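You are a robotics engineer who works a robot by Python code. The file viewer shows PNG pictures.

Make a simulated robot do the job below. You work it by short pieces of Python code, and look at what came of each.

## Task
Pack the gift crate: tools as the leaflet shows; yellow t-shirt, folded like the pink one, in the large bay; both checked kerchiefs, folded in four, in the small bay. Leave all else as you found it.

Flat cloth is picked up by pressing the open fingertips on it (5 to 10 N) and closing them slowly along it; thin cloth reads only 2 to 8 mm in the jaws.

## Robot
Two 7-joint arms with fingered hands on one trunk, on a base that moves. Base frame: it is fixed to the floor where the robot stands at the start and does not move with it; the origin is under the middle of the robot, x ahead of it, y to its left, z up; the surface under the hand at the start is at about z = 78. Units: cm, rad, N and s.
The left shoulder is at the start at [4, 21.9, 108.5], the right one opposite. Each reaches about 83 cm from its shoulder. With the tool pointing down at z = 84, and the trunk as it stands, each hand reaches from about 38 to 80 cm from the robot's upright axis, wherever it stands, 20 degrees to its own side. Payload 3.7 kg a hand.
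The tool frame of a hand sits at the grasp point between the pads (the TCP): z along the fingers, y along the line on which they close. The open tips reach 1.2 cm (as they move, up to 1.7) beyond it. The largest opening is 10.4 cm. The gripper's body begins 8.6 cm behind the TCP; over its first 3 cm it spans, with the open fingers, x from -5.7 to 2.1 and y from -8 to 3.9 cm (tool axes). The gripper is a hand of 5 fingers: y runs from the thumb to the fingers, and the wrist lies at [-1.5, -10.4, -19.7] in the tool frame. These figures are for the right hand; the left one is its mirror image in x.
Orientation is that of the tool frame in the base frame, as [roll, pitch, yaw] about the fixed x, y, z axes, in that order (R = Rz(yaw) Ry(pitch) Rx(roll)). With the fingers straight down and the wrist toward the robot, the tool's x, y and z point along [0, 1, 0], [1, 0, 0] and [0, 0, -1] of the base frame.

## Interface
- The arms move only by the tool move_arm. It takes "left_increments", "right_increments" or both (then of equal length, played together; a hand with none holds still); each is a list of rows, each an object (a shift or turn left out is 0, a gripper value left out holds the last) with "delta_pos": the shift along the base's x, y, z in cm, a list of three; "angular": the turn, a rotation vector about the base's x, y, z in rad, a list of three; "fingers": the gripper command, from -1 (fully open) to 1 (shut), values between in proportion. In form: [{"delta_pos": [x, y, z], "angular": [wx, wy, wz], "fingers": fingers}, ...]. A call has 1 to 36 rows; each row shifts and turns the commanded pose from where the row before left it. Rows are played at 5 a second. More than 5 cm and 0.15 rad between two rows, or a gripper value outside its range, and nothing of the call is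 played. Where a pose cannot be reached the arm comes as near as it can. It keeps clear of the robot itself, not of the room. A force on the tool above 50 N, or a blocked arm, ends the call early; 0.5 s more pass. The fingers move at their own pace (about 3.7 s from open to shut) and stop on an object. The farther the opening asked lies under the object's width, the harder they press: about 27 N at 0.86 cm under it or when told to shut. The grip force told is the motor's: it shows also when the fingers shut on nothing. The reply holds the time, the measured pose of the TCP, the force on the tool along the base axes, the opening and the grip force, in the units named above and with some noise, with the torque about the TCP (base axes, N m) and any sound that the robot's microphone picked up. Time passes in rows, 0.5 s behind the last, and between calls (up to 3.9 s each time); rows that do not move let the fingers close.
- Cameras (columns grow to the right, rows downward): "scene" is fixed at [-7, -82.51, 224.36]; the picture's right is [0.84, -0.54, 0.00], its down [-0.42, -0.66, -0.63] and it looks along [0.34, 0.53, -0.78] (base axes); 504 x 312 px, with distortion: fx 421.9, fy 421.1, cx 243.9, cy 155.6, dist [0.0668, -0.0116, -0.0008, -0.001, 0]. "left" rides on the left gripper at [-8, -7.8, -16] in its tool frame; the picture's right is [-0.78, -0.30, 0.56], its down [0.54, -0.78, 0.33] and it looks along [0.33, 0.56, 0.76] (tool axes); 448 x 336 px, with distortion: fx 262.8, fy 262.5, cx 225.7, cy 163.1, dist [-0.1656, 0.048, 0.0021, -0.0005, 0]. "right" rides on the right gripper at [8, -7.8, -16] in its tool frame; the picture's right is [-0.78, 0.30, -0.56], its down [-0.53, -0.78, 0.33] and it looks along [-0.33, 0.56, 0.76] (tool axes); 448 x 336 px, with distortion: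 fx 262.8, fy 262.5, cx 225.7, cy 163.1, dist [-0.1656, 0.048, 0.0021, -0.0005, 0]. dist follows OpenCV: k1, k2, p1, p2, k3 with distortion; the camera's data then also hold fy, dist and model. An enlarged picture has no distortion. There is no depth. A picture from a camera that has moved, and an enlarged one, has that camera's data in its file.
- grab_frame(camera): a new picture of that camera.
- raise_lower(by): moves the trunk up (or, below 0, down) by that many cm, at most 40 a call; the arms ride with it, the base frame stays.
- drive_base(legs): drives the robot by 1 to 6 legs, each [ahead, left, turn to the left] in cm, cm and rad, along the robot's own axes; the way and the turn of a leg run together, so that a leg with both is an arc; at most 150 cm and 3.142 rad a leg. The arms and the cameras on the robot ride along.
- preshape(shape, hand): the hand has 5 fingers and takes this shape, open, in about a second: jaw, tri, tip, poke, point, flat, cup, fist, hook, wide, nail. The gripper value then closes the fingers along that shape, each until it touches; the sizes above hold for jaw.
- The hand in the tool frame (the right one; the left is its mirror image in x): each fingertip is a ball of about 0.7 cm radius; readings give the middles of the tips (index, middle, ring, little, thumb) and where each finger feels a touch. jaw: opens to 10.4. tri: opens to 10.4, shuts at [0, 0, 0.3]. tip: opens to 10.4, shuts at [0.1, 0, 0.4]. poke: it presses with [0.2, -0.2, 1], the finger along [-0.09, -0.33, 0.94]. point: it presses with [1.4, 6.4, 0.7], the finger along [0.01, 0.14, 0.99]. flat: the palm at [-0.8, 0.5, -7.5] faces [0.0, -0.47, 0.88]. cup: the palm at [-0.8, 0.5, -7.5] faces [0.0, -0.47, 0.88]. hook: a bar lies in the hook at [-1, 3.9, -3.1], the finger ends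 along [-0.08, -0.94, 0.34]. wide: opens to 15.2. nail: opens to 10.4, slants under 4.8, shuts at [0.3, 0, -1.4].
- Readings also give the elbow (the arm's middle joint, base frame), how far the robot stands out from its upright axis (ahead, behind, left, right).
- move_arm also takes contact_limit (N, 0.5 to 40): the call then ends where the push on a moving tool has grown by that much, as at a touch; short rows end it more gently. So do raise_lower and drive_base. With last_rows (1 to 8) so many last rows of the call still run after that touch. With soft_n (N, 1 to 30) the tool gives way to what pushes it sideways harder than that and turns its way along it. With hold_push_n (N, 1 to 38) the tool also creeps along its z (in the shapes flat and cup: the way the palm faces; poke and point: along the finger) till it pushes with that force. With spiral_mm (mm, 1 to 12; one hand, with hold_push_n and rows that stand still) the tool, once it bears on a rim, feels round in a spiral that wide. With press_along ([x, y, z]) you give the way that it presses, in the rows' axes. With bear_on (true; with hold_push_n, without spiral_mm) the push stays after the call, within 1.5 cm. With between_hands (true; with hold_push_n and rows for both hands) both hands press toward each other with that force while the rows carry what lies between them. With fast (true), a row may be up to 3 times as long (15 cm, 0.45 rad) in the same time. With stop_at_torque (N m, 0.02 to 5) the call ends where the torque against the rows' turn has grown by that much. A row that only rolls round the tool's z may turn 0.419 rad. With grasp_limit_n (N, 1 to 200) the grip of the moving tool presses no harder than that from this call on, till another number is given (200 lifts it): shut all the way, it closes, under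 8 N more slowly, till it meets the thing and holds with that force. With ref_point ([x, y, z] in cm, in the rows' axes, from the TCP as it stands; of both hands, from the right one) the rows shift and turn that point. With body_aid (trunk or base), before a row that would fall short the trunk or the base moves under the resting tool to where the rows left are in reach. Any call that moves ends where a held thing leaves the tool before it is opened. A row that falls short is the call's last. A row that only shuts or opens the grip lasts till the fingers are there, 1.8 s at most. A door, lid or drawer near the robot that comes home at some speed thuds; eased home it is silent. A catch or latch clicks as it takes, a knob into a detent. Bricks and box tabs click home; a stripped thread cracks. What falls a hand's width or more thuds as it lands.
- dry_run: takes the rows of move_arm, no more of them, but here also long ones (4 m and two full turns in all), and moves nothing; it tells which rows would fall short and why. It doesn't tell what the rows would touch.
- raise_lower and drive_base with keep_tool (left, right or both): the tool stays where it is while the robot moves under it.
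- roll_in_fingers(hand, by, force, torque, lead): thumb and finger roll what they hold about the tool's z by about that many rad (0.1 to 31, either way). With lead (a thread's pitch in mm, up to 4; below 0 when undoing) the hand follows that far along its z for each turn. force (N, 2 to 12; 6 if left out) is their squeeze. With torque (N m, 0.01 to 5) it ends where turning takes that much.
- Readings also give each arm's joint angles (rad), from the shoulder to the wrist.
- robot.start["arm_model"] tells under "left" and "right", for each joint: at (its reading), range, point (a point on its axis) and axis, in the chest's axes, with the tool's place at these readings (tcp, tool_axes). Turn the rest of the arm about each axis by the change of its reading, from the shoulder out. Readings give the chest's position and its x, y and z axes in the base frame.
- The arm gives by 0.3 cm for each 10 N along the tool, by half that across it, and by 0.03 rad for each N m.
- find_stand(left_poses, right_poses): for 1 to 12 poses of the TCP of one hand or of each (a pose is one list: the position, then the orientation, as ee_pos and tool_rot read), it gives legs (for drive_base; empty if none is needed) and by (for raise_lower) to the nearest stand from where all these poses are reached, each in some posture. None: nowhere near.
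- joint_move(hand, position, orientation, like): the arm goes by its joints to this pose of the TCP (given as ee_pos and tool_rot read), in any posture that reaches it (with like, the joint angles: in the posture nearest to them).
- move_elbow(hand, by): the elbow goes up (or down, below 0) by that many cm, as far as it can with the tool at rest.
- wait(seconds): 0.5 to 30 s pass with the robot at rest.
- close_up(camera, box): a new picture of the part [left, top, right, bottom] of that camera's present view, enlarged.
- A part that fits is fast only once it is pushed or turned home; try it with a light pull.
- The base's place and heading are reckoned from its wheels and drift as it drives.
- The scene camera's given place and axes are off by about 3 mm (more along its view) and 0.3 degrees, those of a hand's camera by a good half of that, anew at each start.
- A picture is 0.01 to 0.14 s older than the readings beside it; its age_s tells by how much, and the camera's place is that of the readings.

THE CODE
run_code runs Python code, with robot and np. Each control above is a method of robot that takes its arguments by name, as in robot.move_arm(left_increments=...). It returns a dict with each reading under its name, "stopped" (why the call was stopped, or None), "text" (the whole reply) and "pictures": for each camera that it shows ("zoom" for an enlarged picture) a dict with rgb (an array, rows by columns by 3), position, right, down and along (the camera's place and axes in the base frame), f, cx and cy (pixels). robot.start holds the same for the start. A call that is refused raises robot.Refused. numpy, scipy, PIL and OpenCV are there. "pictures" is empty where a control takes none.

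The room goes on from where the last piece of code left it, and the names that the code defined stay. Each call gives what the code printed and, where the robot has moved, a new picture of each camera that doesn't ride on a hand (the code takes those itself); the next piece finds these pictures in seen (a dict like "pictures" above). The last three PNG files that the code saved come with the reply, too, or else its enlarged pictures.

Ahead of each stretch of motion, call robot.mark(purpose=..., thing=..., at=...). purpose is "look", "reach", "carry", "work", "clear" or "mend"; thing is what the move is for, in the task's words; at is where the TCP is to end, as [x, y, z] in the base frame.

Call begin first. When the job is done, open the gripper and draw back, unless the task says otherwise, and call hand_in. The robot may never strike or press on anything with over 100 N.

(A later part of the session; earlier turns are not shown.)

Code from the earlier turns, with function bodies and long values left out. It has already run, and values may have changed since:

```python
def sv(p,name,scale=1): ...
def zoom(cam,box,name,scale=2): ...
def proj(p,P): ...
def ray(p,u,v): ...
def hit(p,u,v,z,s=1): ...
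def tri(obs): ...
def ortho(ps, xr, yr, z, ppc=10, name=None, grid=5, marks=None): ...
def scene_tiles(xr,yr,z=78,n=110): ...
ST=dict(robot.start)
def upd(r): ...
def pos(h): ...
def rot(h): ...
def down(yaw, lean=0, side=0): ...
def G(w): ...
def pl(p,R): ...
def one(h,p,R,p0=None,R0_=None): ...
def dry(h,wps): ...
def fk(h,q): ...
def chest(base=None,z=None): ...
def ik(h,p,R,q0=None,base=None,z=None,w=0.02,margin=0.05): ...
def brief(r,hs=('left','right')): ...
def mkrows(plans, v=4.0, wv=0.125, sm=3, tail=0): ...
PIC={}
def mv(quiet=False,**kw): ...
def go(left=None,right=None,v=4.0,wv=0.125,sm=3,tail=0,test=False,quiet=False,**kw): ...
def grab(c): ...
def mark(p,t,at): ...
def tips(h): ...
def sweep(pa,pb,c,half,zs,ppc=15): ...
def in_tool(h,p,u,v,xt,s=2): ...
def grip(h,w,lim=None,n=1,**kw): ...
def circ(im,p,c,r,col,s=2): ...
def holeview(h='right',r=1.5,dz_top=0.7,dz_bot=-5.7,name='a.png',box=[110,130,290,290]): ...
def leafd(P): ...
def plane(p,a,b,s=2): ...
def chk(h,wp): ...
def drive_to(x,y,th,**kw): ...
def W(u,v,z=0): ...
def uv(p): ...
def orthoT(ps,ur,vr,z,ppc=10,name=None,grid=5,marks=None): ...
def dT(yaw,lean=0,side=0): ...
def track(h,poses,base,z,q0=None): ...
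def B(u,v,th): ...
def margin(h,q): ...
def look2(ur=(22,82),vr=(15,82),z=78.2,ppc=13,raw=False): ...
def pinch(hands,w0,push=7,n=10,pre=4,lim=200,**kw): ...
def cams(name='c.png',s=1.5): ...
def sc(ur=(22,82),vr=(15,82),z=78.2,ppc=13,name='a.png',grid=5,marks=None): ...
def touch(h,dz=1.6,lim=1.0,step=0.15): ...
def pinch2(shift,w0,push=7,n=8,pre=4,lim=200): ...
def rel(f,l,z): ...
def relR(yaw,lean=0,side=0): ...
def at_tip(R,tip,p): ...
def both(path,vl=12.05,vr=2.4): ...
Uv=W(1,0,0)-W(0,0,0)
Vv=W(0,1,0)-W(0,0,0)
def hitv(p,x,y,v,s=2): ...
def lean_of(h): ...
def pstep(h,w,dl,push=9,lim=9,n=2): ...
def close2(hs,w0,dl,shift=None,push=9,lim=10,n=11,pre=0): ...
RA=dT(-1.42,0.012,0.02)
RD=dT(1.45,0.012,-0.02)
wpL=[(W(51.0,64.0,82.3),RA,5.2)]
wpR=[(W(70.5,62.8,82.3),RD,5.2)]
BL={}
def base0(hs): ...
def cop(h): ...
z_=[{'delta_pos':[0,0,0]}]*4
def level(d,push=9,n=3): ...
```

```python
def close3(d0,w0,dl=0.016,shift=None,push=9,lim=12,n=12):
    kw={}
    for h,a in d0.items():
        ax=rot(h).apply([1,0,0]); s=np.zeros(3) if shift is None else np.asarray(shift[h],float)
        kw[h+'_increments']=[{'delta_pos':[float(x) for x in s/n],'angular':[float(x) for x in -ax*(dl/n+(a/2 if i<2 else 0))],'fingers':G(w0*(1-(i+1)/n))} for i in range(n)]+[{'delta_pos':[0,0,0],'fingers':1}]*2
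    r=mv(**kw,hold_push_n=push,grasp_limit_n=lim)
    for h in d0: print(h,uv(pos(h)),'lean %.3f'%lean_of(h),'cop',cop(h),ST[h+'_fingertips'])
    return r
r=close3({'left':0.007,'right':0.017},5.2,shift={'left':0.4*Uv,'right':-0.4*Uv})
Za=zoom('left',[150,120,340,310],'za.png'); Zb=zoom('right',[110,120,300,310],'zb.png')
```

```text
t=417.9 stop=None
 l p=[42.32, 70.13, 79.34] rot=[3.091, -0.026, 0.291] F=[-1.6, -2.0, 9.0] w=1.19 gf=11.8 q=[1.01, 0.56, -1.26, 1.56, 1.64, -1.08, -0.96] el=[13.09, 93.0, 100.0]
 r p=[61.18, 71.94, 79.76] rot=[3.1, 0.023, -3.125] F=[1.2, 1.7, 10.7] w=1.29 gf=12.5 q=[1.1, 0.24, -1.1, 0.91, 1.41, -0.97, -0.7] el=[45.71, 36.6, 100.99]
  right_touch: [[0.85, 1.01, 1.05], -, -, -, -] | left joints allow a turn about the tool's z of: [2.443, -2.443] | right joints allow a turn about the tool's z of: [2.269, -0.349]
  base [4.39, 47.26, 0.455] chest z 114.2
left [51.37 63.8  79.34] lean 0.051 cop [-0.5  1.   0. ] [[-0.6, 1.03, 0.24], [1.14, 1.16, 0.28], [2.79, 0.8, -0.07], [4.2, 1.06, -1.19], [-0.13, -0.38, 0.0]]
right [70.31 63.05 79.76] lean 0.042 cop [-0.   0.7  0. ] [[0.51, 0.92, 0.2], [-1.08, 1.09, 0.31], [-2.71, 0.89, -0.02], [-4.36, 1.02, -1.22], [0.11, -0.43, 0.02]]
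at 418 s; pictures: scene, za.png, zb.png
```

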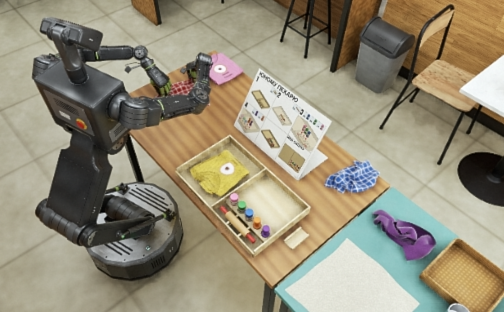

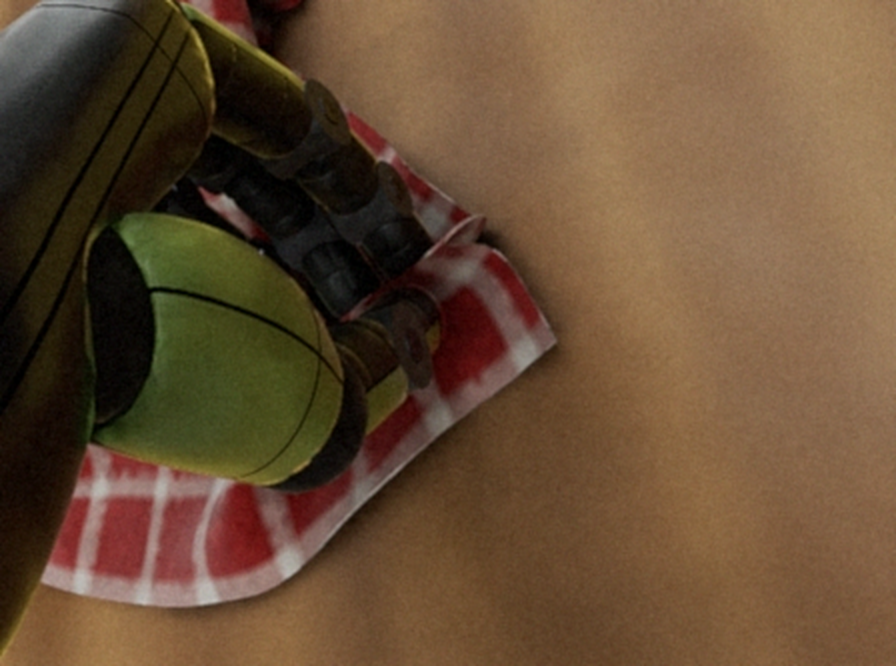

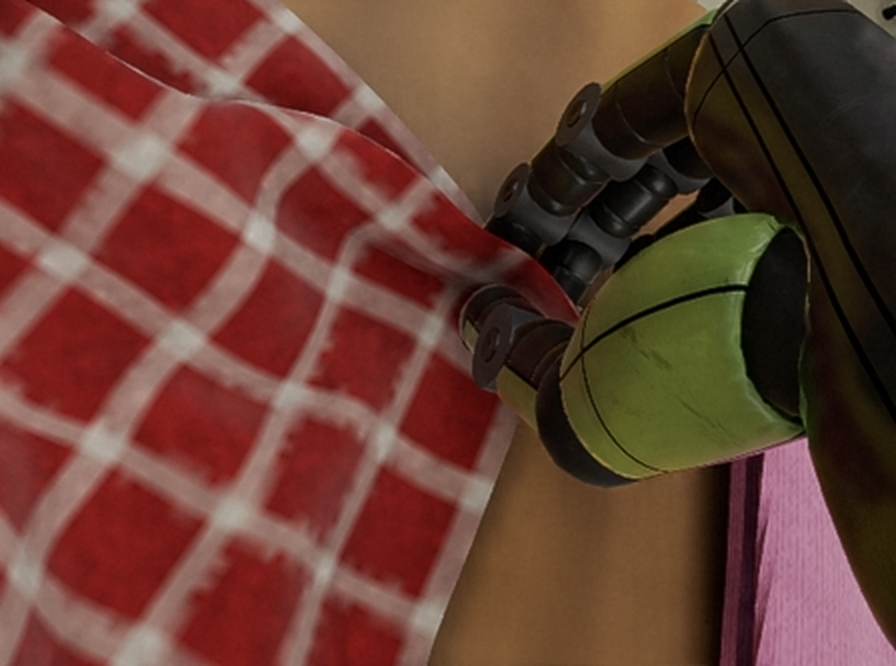

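```python
mark('work','red checked kerchief',W(70.3,64,104))
RA=dT(-1.42,0.03,0.02); RD=dT(1.45,0.03,-0.02)
wpL=[(W(51.4,63,84),RA,None,1.5),(W(51.2,61,95),RA,None,3),(W(51.0,64.5,104),RA,None,3)]
wpR=[(W(70.3,62.3,84.2),RD,None,1.5),(W(70.3,60.5,95),RD,None,3),(W(70.3,64.5,104),RD,None,3)]
go(left=wpL,right=wpR,test=True)
go(left=wpL,right=wpR,tail=3)
cams()
pc=np.ravel(proj(grab('scene'),W(60,64,92)))
Yc=zoom('scene',[int(pc[0]-45),int(pc[1]-30),int(pc[0]+45),int(pc[1]+30)],'z.png')
```

```text
13 rows: every row is in reach
left fingertips at the last pose, as now bent (base frame): [[41.5, 69.8, 103.3], [43.2, 70.2, 103.3], [44.7, 71.0, 103.6], [46.1, 71.2, 104.8], [41.6, 71.3, 103.5]]
right fingertips at the last pose, as now bent (base frame): [[60.3, 74.2, 103.1], [61.9, 74.3, 103.0], [63.5, 74.1, 103.4], [65.1, 74.2, 104.6], [60.7, 72.7, 103.3]]
t=421.4 stop=None
 l p=[41.85, 70.98, 103.51] rot=[3.117, -0.016, 0.29] F=[-0.6, -0.3, 0.0] w=1.15 gf=12.0 q=[1.44, 0.57, -1.08, 1.67, 1.88, -1.44, -0.63] el=[16.19, 94.89, 111.4]
 r p=[60.92, 73.16, 103.34] rot=[3.123, 0.019, -3.131] F=[0.1, 0.3, 0.0] w=1.05 gf=12.5 q=[1.49, 0.22, -1.02, 0.98, 1.46, -1.35, -0.45] el=[48.21, 38.3, 112.7]
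  left joints allow a turn about the tool's z of: [2.269, -4.014] | right joints allow a turn about the tool's z of: [2.269, -0.349]
  base [4.39, 47.26, 0.455] chest z 114.2
at 424 s; pictures: scene, c.png, z.png
```

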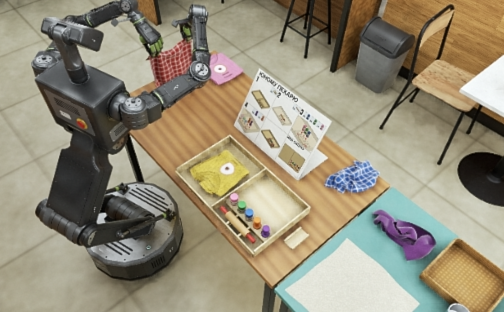

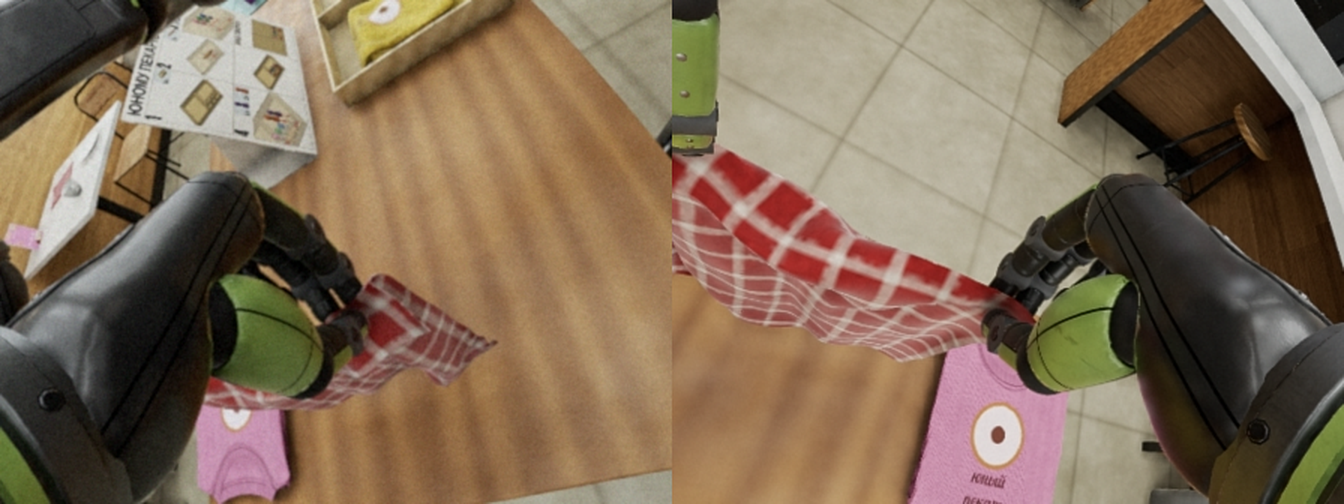

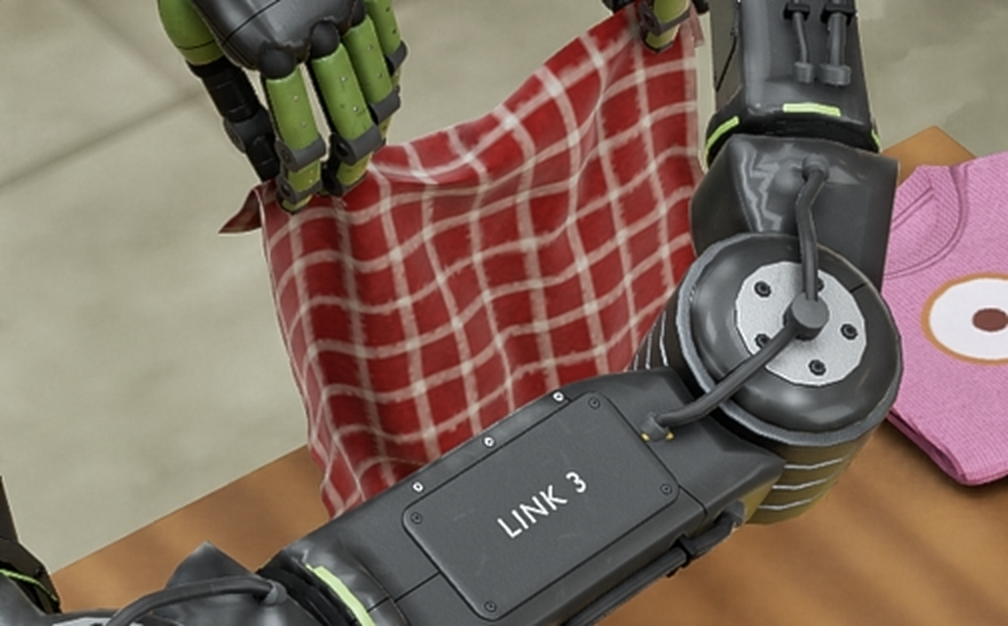

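```python
Za=zoom('left',[220,165,345,275],'za.png'); Zb=zoom('right',[0,90,230,260],'zb.png')
def hitu(p,x,y,u,s=2):
    a=uv(hit(p,x,y,80,s)); b=uv(hit(p,x,y,100,s)); t=(u-a[0])/(b[0]-a[0]); return (a+t*(b-a)).round(1)
for u in(47,48,49): print(hitu(PIC['left'],330.5,228.5,u,1))
print(uv(pos('left')),uv(pos('right')))
```

```text
[47.  65.5 91.5]
[48.  64.4 86.3]
[49.  63.3 81.2]
[ 51.02  64.7  103.51] [ 70.21  64.3  103.34]
at 430 s; pictures: za.png, zb.png
```

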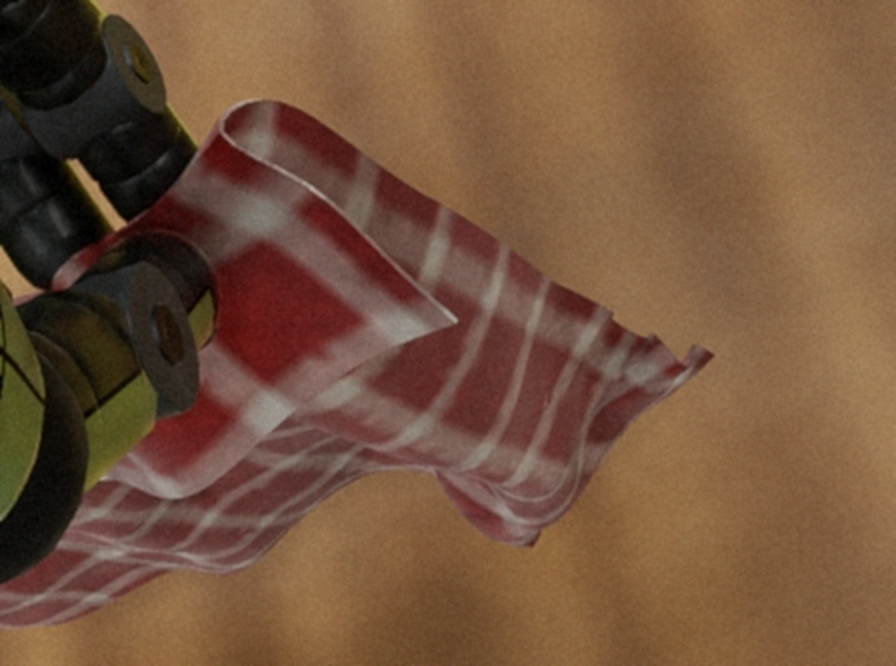

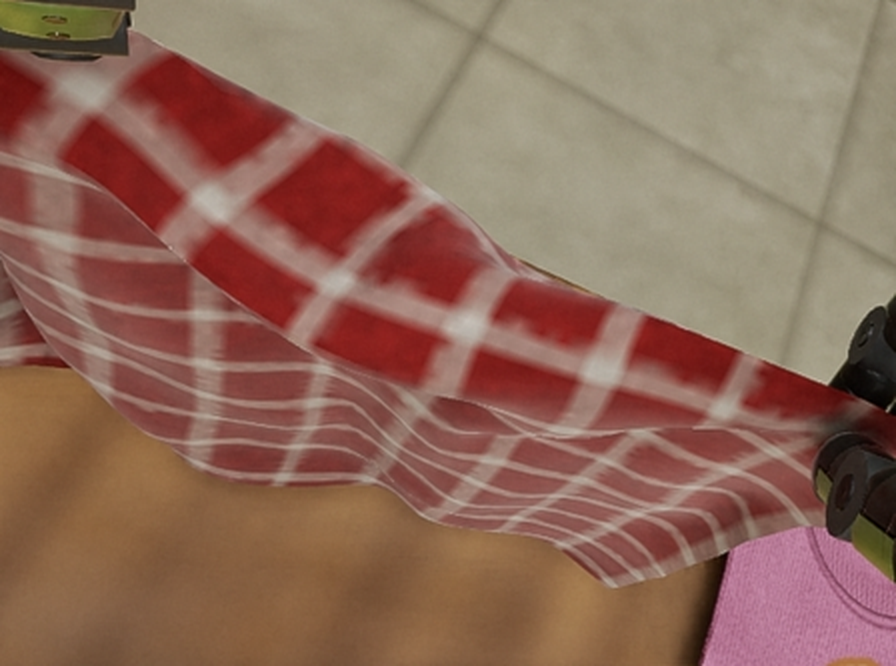

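```python
mark('work','red checked kerchief',W(70.6,46,86.5))
pth=[(63.6,101.5,2.5),(57,97.5,2.8),(50,90.7,2.8),(46,86.8,2.5)]
wpL=[(W(50.65,v+0.2,z+0.1),RA,None,s) for v,z,s in pth]; wpR=[(W(70.65,v-0.2,z+0.2),RD,None,s) for v,z,s in pth]
print(chk('right',wpR).min())
go(left=wpL,right=wpR,tail=1)
cams()
orthoT([PIC['right']],(42,80),(38,70),78.4,22,'a.png',2)
orthoT([PIC['left']],(42,80),(38,70),78.4,22,'b.png',2)
```

```text
13.0
t=433.9 stop=None
 l p=[43.98, 52.58, 86.89] rot=[3.112, -0.019, 0.282] F=[-0.3, 0.1, -0.2] w=1.15 gf=12.3 q=[1.19, 0.2, -1.37, 1.66, 1.44, -1.08, -0.41] el=[22.81, 85.71, 103.0]
 r p=[63.71, 54.93, 86.94] rot=[3.111, 0.016, -3.132] F=[0.3, 0.2, 0.1] w=0.84 gf=12.3 q=[1.06, 0.73, -0.98, 1.37, 1.56, -1.16, -0.69] el=[46.38, 21.18, 103.3]
  left joints allow a turn about the tool's z of: [1.92, -2.967] | right joints allow a turn about the tool's z of: [3.665, -1.222]
  base [4.39, 47.26, 0.455] chest z 114.2
at 435 s; pictures: scene, c.png, a.png, b.png
```

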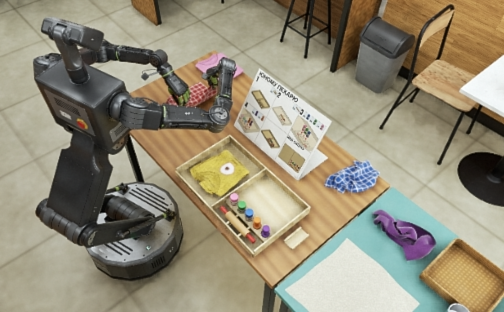

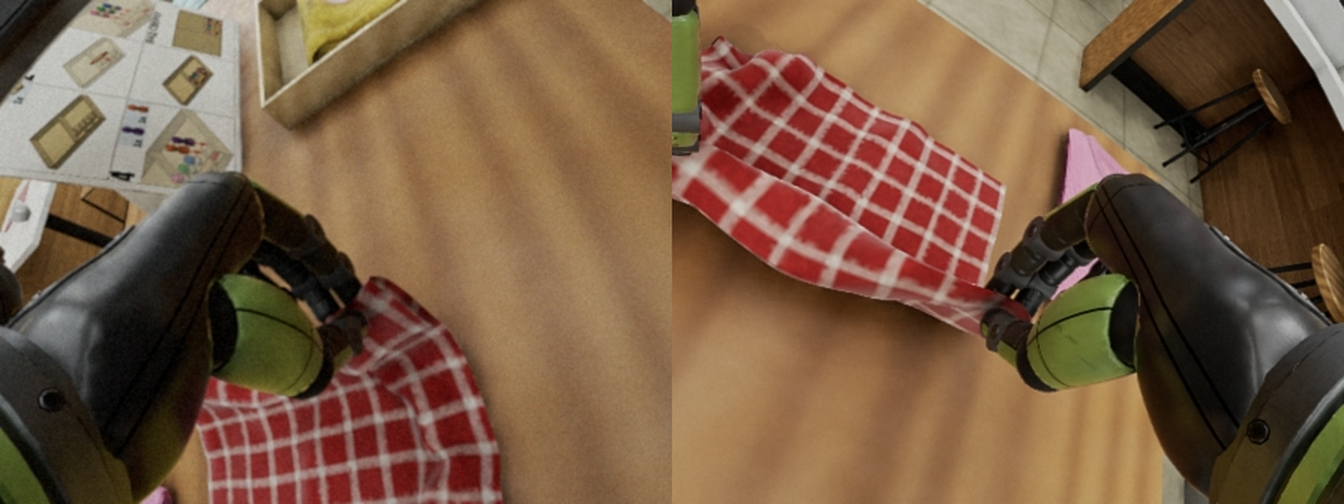

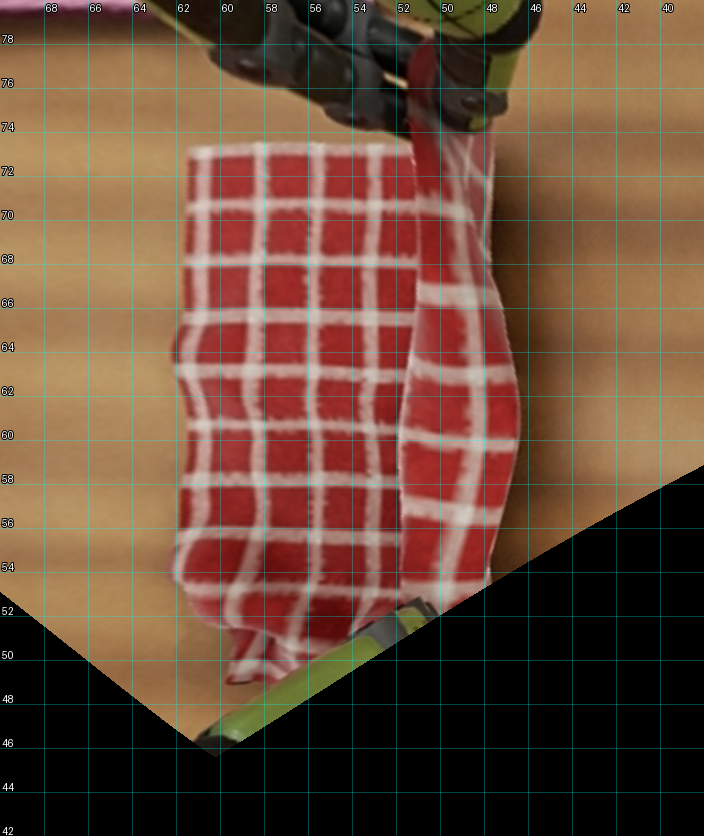

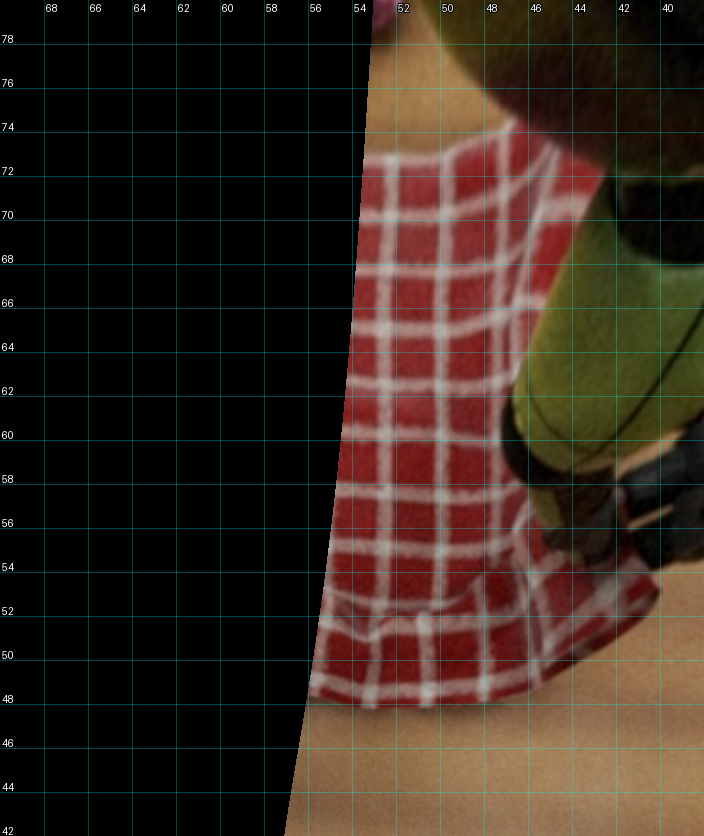

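```python
mark('work','red checked kerchief',W(70.4,55,80.8))
RA=dT(-1.5,0.025,0.02); RD=dT(1.54,0.025,-0.02)
pth=[(50.5,86.3,2),(55.2,84.2,2),(56.0,83.2,1.2),(55.0,80.9,1.0)]
wpL=[(W(50.4,v+0.1,z-0.3),RA,None,s) for v,z,s in pth]; wpR=[(W(70.4,v,z),RD,None,s) for v,z,s in pth]
go(left=wpL,right=wpR,tail=1,sm=2)
cams()
orthoT([PIC['right']],(42,80),(38,70),78.6,22,'a.png',2)
orthoT([PIC['left']],(42,80),(38,70),78.6,22,'b.png',2)
```

```text
t=438.3 stop=None
 l p=[42.51, 61.43, 80.69] rot=[3.117, -0.023, 0.206] F=[-0.5, 0.0, 0.4] w=1.15 gf=11.5 q=[1.08, 0.4, -1.36, 1.62, 1.55, -1.06, -0.78] el=[17.59, 89.91, 100.5]
 r p=[62.42, 64.0, 80.86] rot=[3.115, 0.025, -3.037] F=[0.0, 0.3, 0.5] w=0.8 gf=11.5 q=[1.05, 0.45, -1.03, 1.1, 1.48, -1.09, -0.82] el=[46.4, 29.89, 100.71]
  left joints allow a turn about the tool's z of: [2.443, -3.316] | right joints allow a turn about the tool's z of: [2.967, -0.524]
  base [4.39, 47.26, 0.455] chest z 114.3
at 438 s; pictures: scene, c.png, a.png, b.png
```

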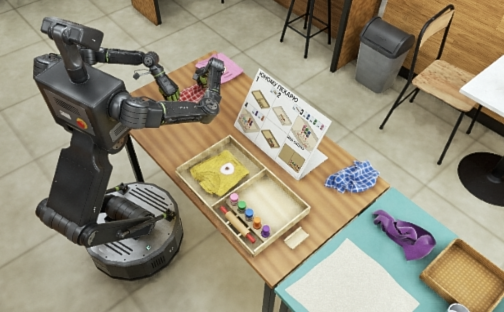

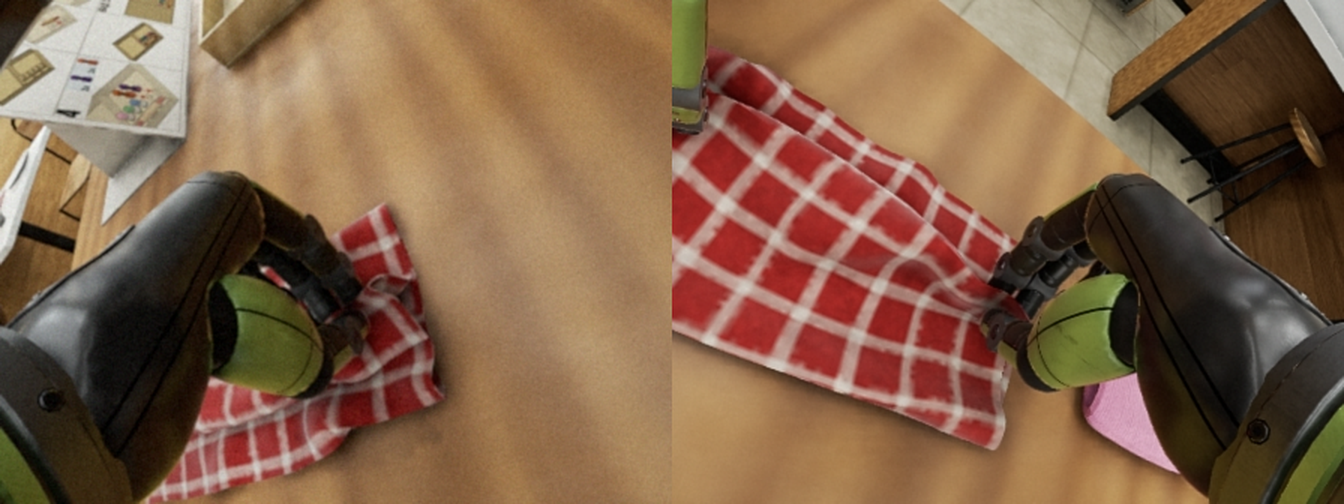

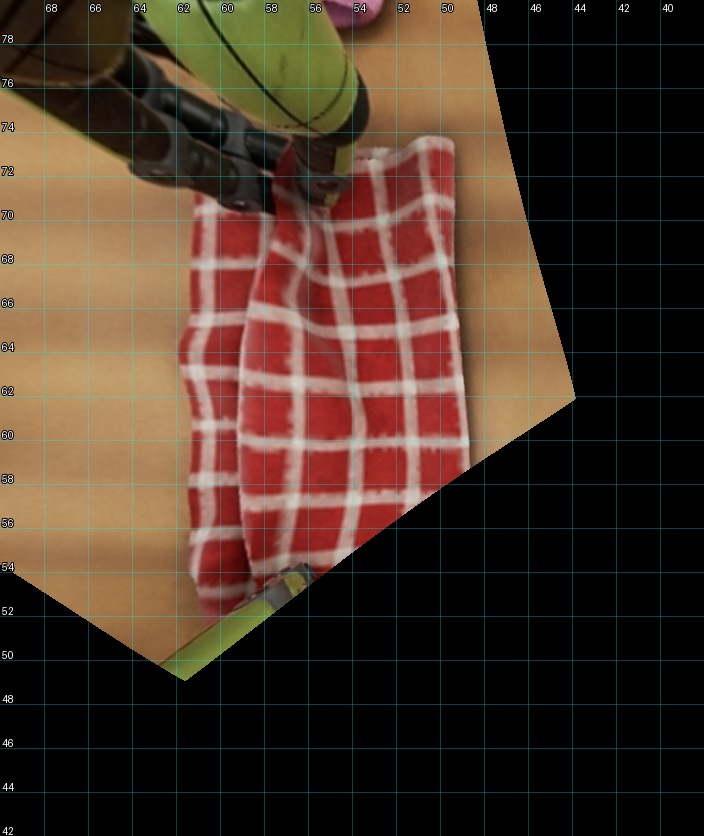

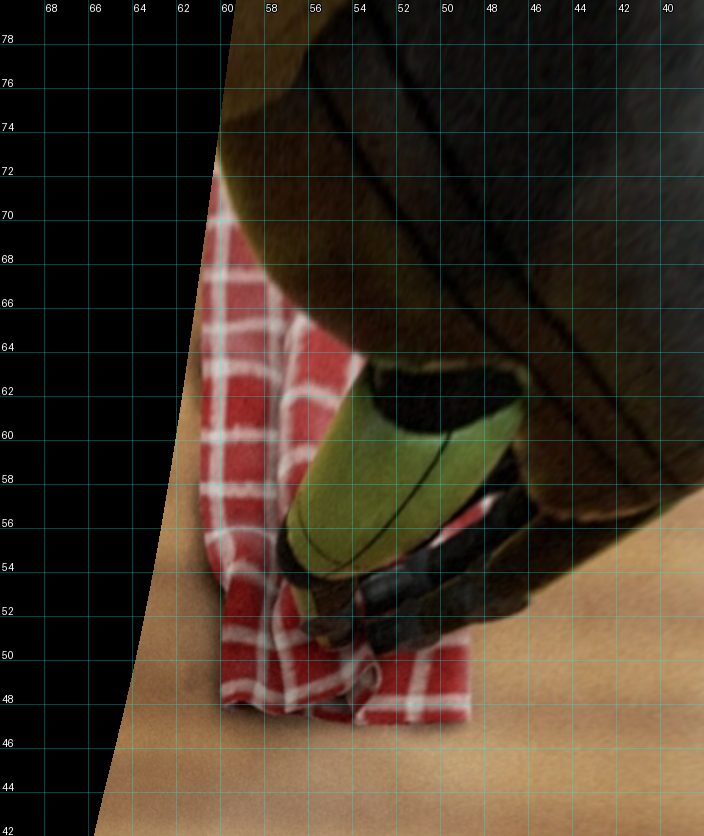

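```python
mark('work','red checked kerchief',W(70.4,58,80))
RA=dT(-1.53,0.014,0.02); RD=dT(1.56,0.014,-0.02)
go(left=[(W(50.4,55.8,79.85),RA,None,1.0)],right=[(W(70.4,55.8,80.15),RD,None,1.0)],sm=1,quiet=True)
def unpinch(d,push=4,n=9,pre=2):
    kw={}
    for h,(w,s) in d.items():
        s=np.asarray(s,float)
        kw[h+'_increments']=[{'delta_pos':[0,0,0]}]*pre+[{'delta_pos':[float(x) for x in s/n],'fingers':G(0.8+(w-0.8)*(i+1)/n)} for i in range(n)]+[{'delta_pos':[0,0,0]}]
    r=mv(**kw,hold_push_n=push)
    for h in d: print(h,uv(pos(h)),'lean %.3f'%lean_of(h),'cop',cop(h))
    return r
r=unpinch({'left':(4.3,1.8*Vv),'right':(4.8,2.0*Vv)})
cams()
orthoT([PIC['right']],(42,80),(38,70),78.6,22,'a.png',2)
orthoT([PIC['left']],(42,80),(38,70),78.6,22,'b.png',2)
```

```text
t=442.2 stop=None
 l p=[42.22, 63.94, 79.51] rot=[3.133, -0.021, 0.182] F=[-0.6, 0.2, 2.8] w=3.74 gf=6.1 q=[1.06, 0.44, -1.35, 1.59, 1.58, -1.09, -0.87] el=[16.7, 90.61, 100.41]
 r p=[61.96, 66.74, 80.16] rot=[3.133, 0.019, -3.013] F=[0.3, 0.3, 0.3] w=4.72 gf=0.1 q=[1.08, 0.35, -1.04, 0.99, 1.46, -1.09, -0.85] el=[46.29, 33.0, 100.91]
  left joints allow a turn about the tool's z of: [2.443, -2.269] | right joints allow a turn about the tool's z of: [2.793, -0.524]
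  base [4.39, 47.26, 0.455] chest z 114.3
left [50.44 57.68 79.51] lean 0.009 cop [ 0.5 -2.7 -0. ]
right [70.38 57.79 80.16] lean 0.009 cop [ 1.2 -1.  -0. ]
at 443 s; pictures: scene, c.png, a.png, b.png
```

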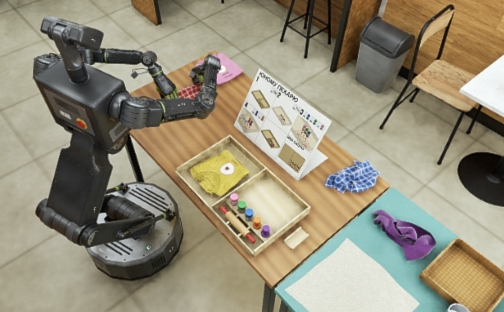

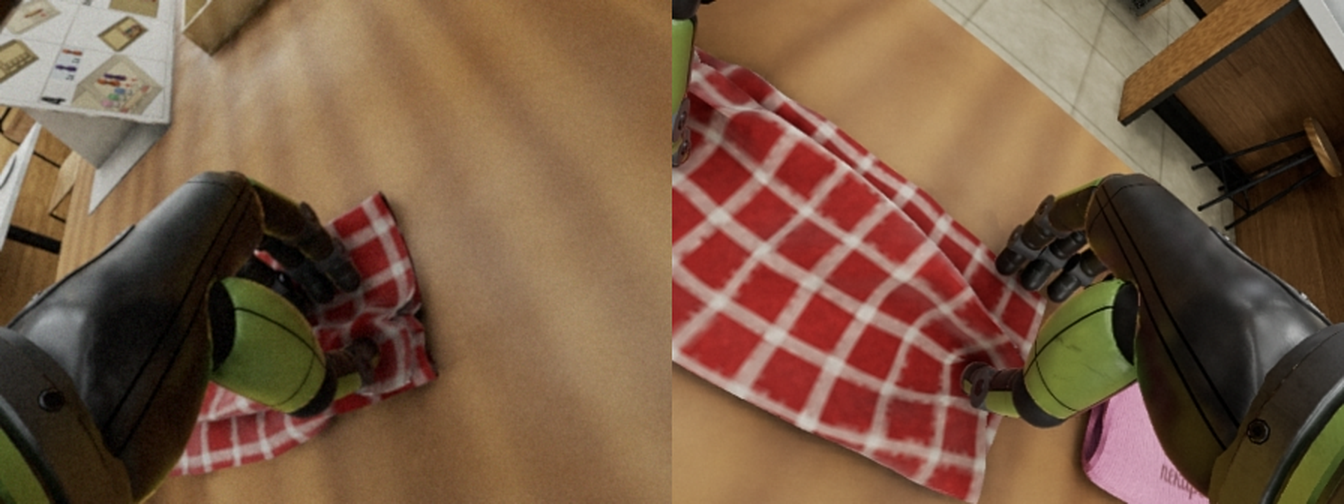

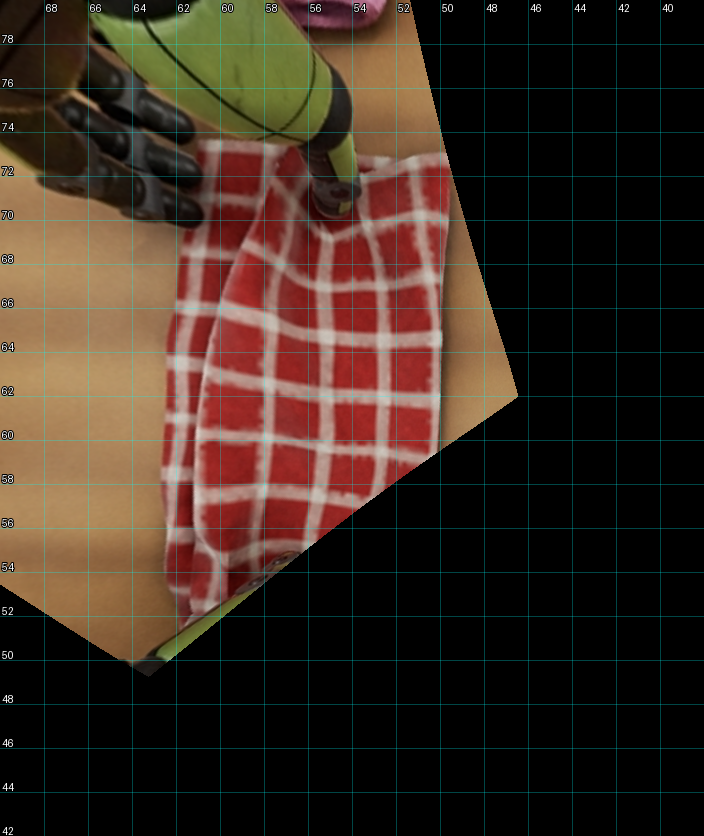

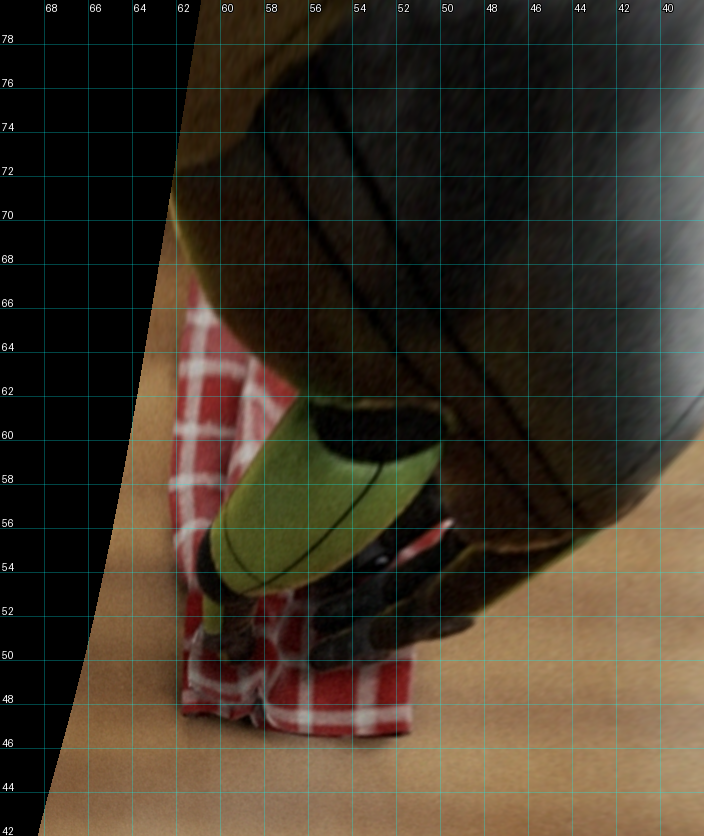

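```python
mark('clear','red checked kerchief',W(58,52,89))
wpL=[(W(50.4,57.7,83.5),None,5,2),(W(43,70,90),dT(-0.7),5)]; wpR=[(W(70.4,57.8,84),None,5,2),(W(61,50,90),dT(0.6),6.3)]
go(left=wpL,right=wpR,test=True)
go(left=wpL,right=wpR,tail=1)
cams()
orthoT([PIC['right']],(42,80),(38,70),78.8,22,'a.png',2)
orthoT([PIC['left']],(42,80),(38,70),78.8,22,'b.png',2)
```

```text
12 rows: every row is in reach
left fingertips at the last pose, as now bent (base frame): [[34.5, 73.4, 89.5], [35.6, 74.8, 89.5], [36.3, 76.4, 89.8], [37.2, 77.5, 91.0], [31.5, 76.0, 89.6]]
right fingertips at the last pose, as now bent (base frame): [[55.6, 60.3, 89.7], [56.7, 59.0, 89.7], [57.9, 57.8, 90.1], [59.0, 56.9, 91.3], [51.3, 55.6, 89.8]]
t=446.2 stop=None
 l p=[33.2, 75.06, 89.83] rot=[3.137, 0.002, 1.002] F=[-0.2, 0.0, 0.1] w=4.97 gf=0.0 q=[1.1, 1.03, -1.21, 2.25, 1.26, -1.04, 0.16] el=[1.6, 99.41, 106.81]
 r p=[53.7, 57.8, 90.04] rot=[3.135, -0.004, 2.309] F=[-0.1, 0.4, 0.2] w=6.3 gf=0.2 q=[1.01, 0.72, -1.04, 2.03, 0.76, -1.42, 0.83] el=[45.78, 21.2, 101.92]
  left joints allow a turn about the tool's z of: [3.491, -2.269] | right joints allow a turn about the tool's z of: [2.094, -3.491]
  base [4.39, 47.26, 0.455] chest z 114.2
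at 446 s; pictures: scene, c.png, a.png, b.png
```

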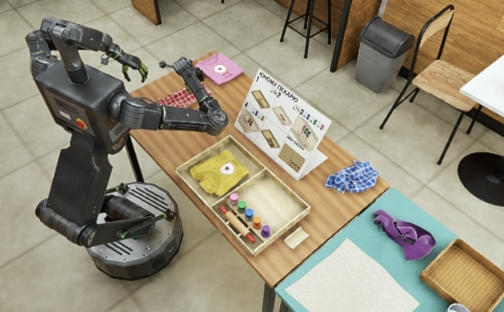

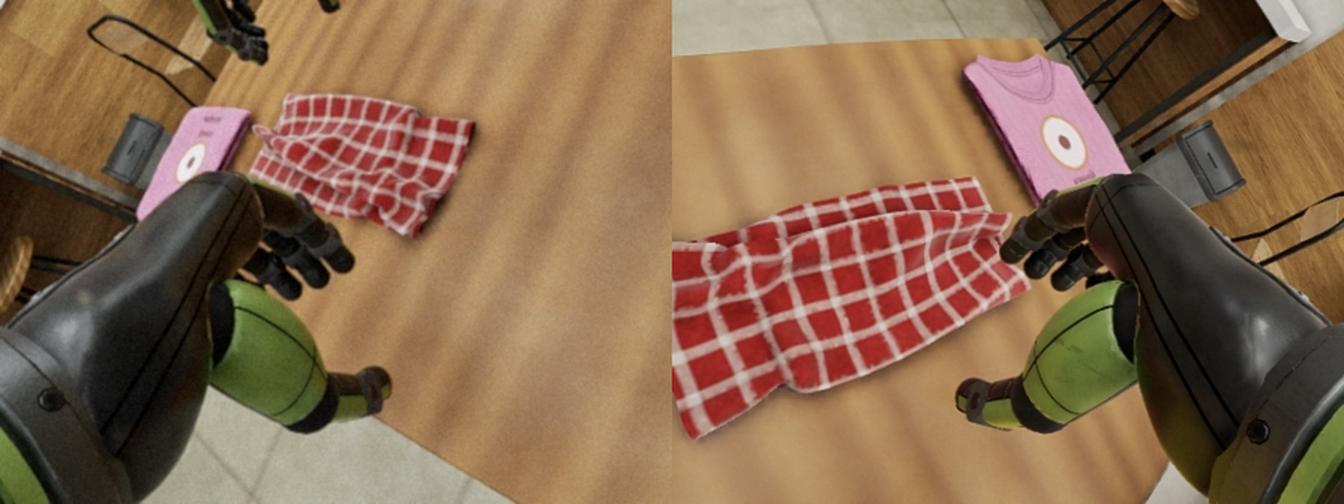

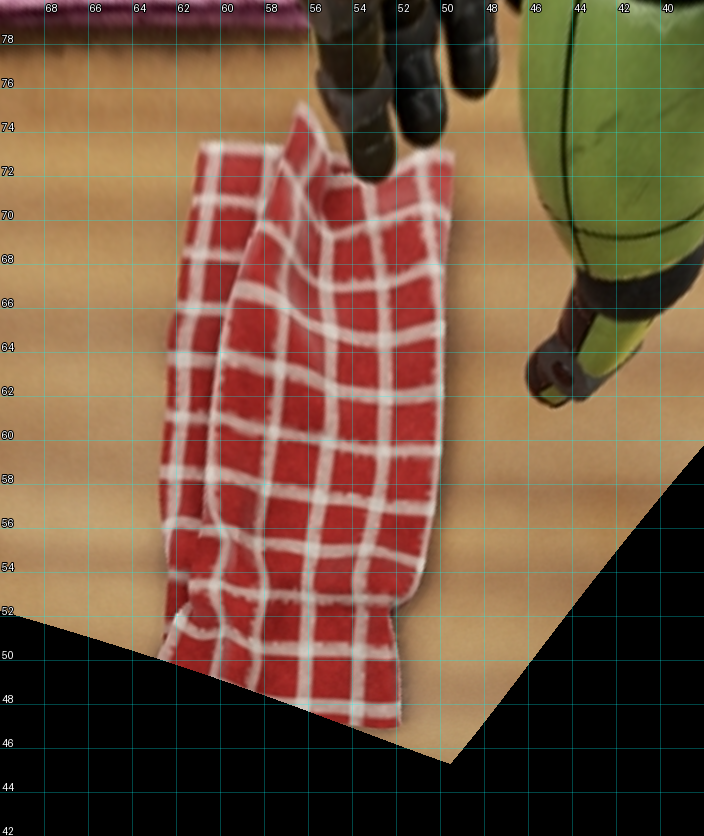

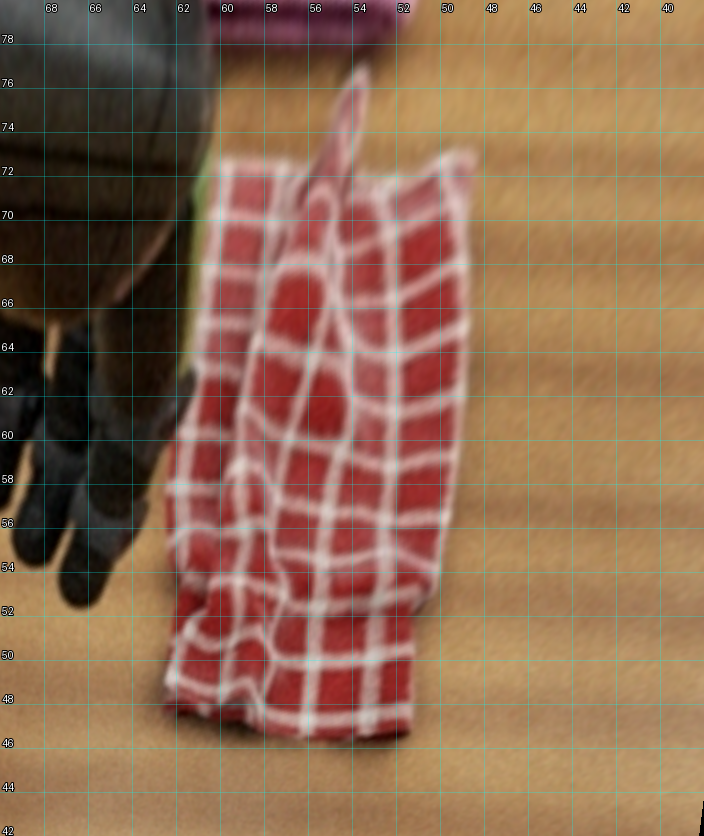

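```python
mark('reach','red checked kerchief',W(59.7,56.1,80))
RM=dT(-0.07,0.012,-0.02)
wpL=[(W(43,74,92),dT(-0.5),5),(None,None,5)]; wpR=[(W(59.7,56.1,83),RM,5.6),(W(59.7,56.1,81.3),RM,5.6,1.5)]
go(left=wpL,right=wpR,test=True)
go(left=wpL,right=wpR,tail=1,quiet=True); base0(['right'])
go(right=[(W(59.7,56.1,80.1),RM,5.6,1.0)],sm=1,quiet=True)
level({'right':0.0},n=4)
Za=zoom('right',[90,100,330,330],'za.png')
```

```text
9 rows: every row is in reach
left fingertips at the last pose, as now bent (base frame): [[35.4, 77.4, 91.6], [36.0, 79.0, 91.6], [36.7, 80.5, 92.0], [37.3, 81.8, 93.2], [29.5, 80.3, 91.7]]
right fingertips at the last pose, as now bent (base frame): [[55.4, 64.4, 80.9], [55.6, 62.7, 81.0], [55.7, 61.0, 81.4], [56.0, 59.6, 82.7], [47.6, 63.3, 81.0]]
right lean 0.014 [-0.3 -1.6 -0. ] [0.1, -0.1, 10.4] [79.38 79.44 79.81 81.02 79.36] []
at 451 s; pictures: scene, za.png
```

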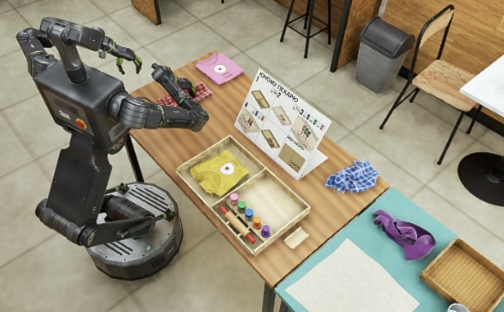

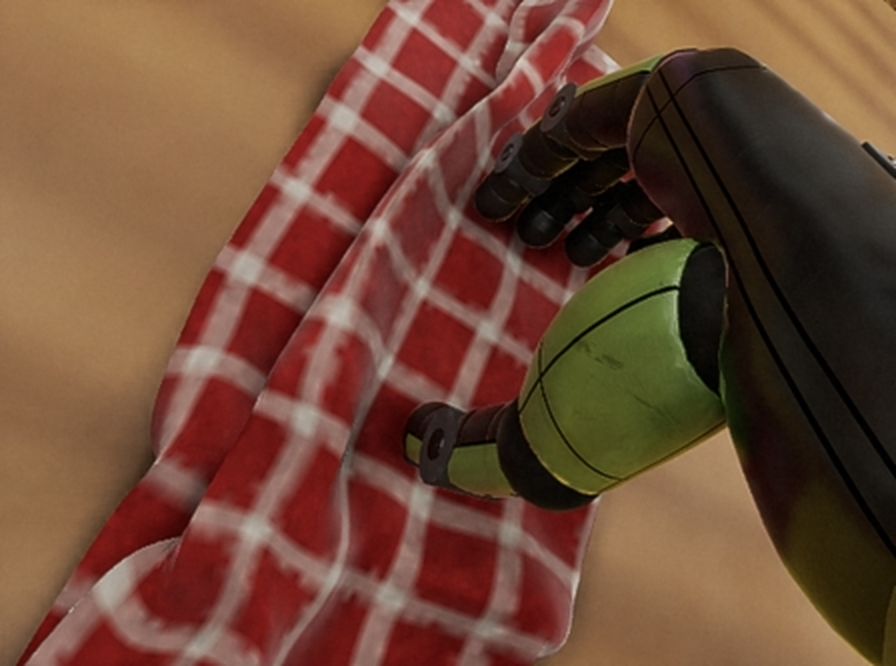

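```python
r=close3({'right':0.006},5.6,dl=0.016,lim=12)
cams(); Za=zoom('right',[70,100,330,330],'za.png')
```

```text
t=454.2 stop=None
 r p=[51.92, 63.57, 79.61] rot=[3.094, 0.016, 1.63] F=[1.4, -1.1, 9.1] w=1.26 gf=12.2 q=[0.87, 0.32, -1.23, 1.74, 0.22, -1.76, 1.51] el=[42.78, 32.6, 95.09]
  right joints allow a turn about the tool's z of: [1.571, -4.014]
  base [4.39, 47.26, 0.455] chest z 114.3
right [60.   56.   79.61] lean 0.048 cop [0.1 1.3 0.1] [[0.61, 1.01, 0.31], [-1.03, 1.12, 0.42], [-2.83, 0.8, -0.01], [-4.29, 0.92, -1.19], [0.1, -0.5, 0.02]]
at 454 s; pictures: scene, c.png, za.png
```

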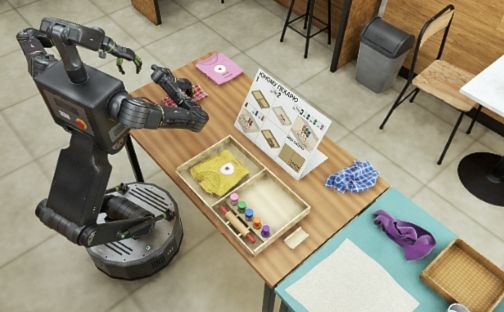

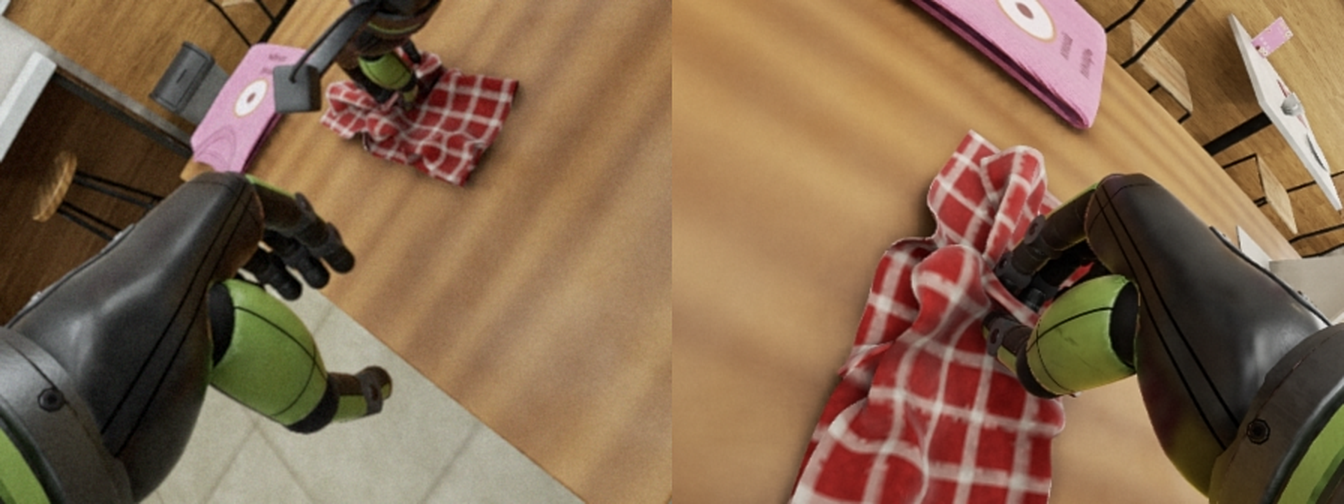

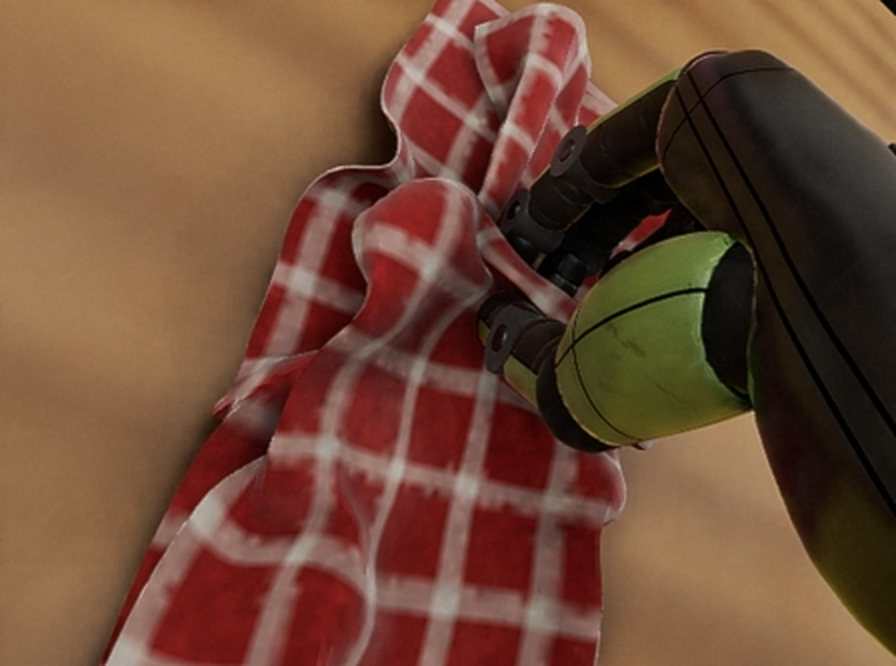

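```python
mark('work','red checked kerchief',W(57,54,94))
RM=dT(0.0,0.0,0.0)
go(right=[(W(60,56,84),None,None,1.5),(W(57,54,94),RM,None,2.5)],tail=3)
cams(); Za=zoom('right',[110,130,330,330],'za.png'); Zb=zoom('left',[200,0,400,150],'zb.png')
```

```text
t=456.9 stop=None
 r p=[48.99, 61.16, 93.47] rot=[-3.134, 0.007, 1.712] F=[0.3, 0.2, 0.0] w=0.66 gf=12.3 q=[1.17, 0.4, -1.16, 2.03, 0.63, -2.01, 1.53] el=[47.41, 32.0, 103.32]
  right joints allow a turn about the tool's z of: [1.92, -4.363]
  base [4.39, 47.26, 0.455] chest z 114.3
at 458 s; pictures: scene, c.png, za.png, zb.png
```

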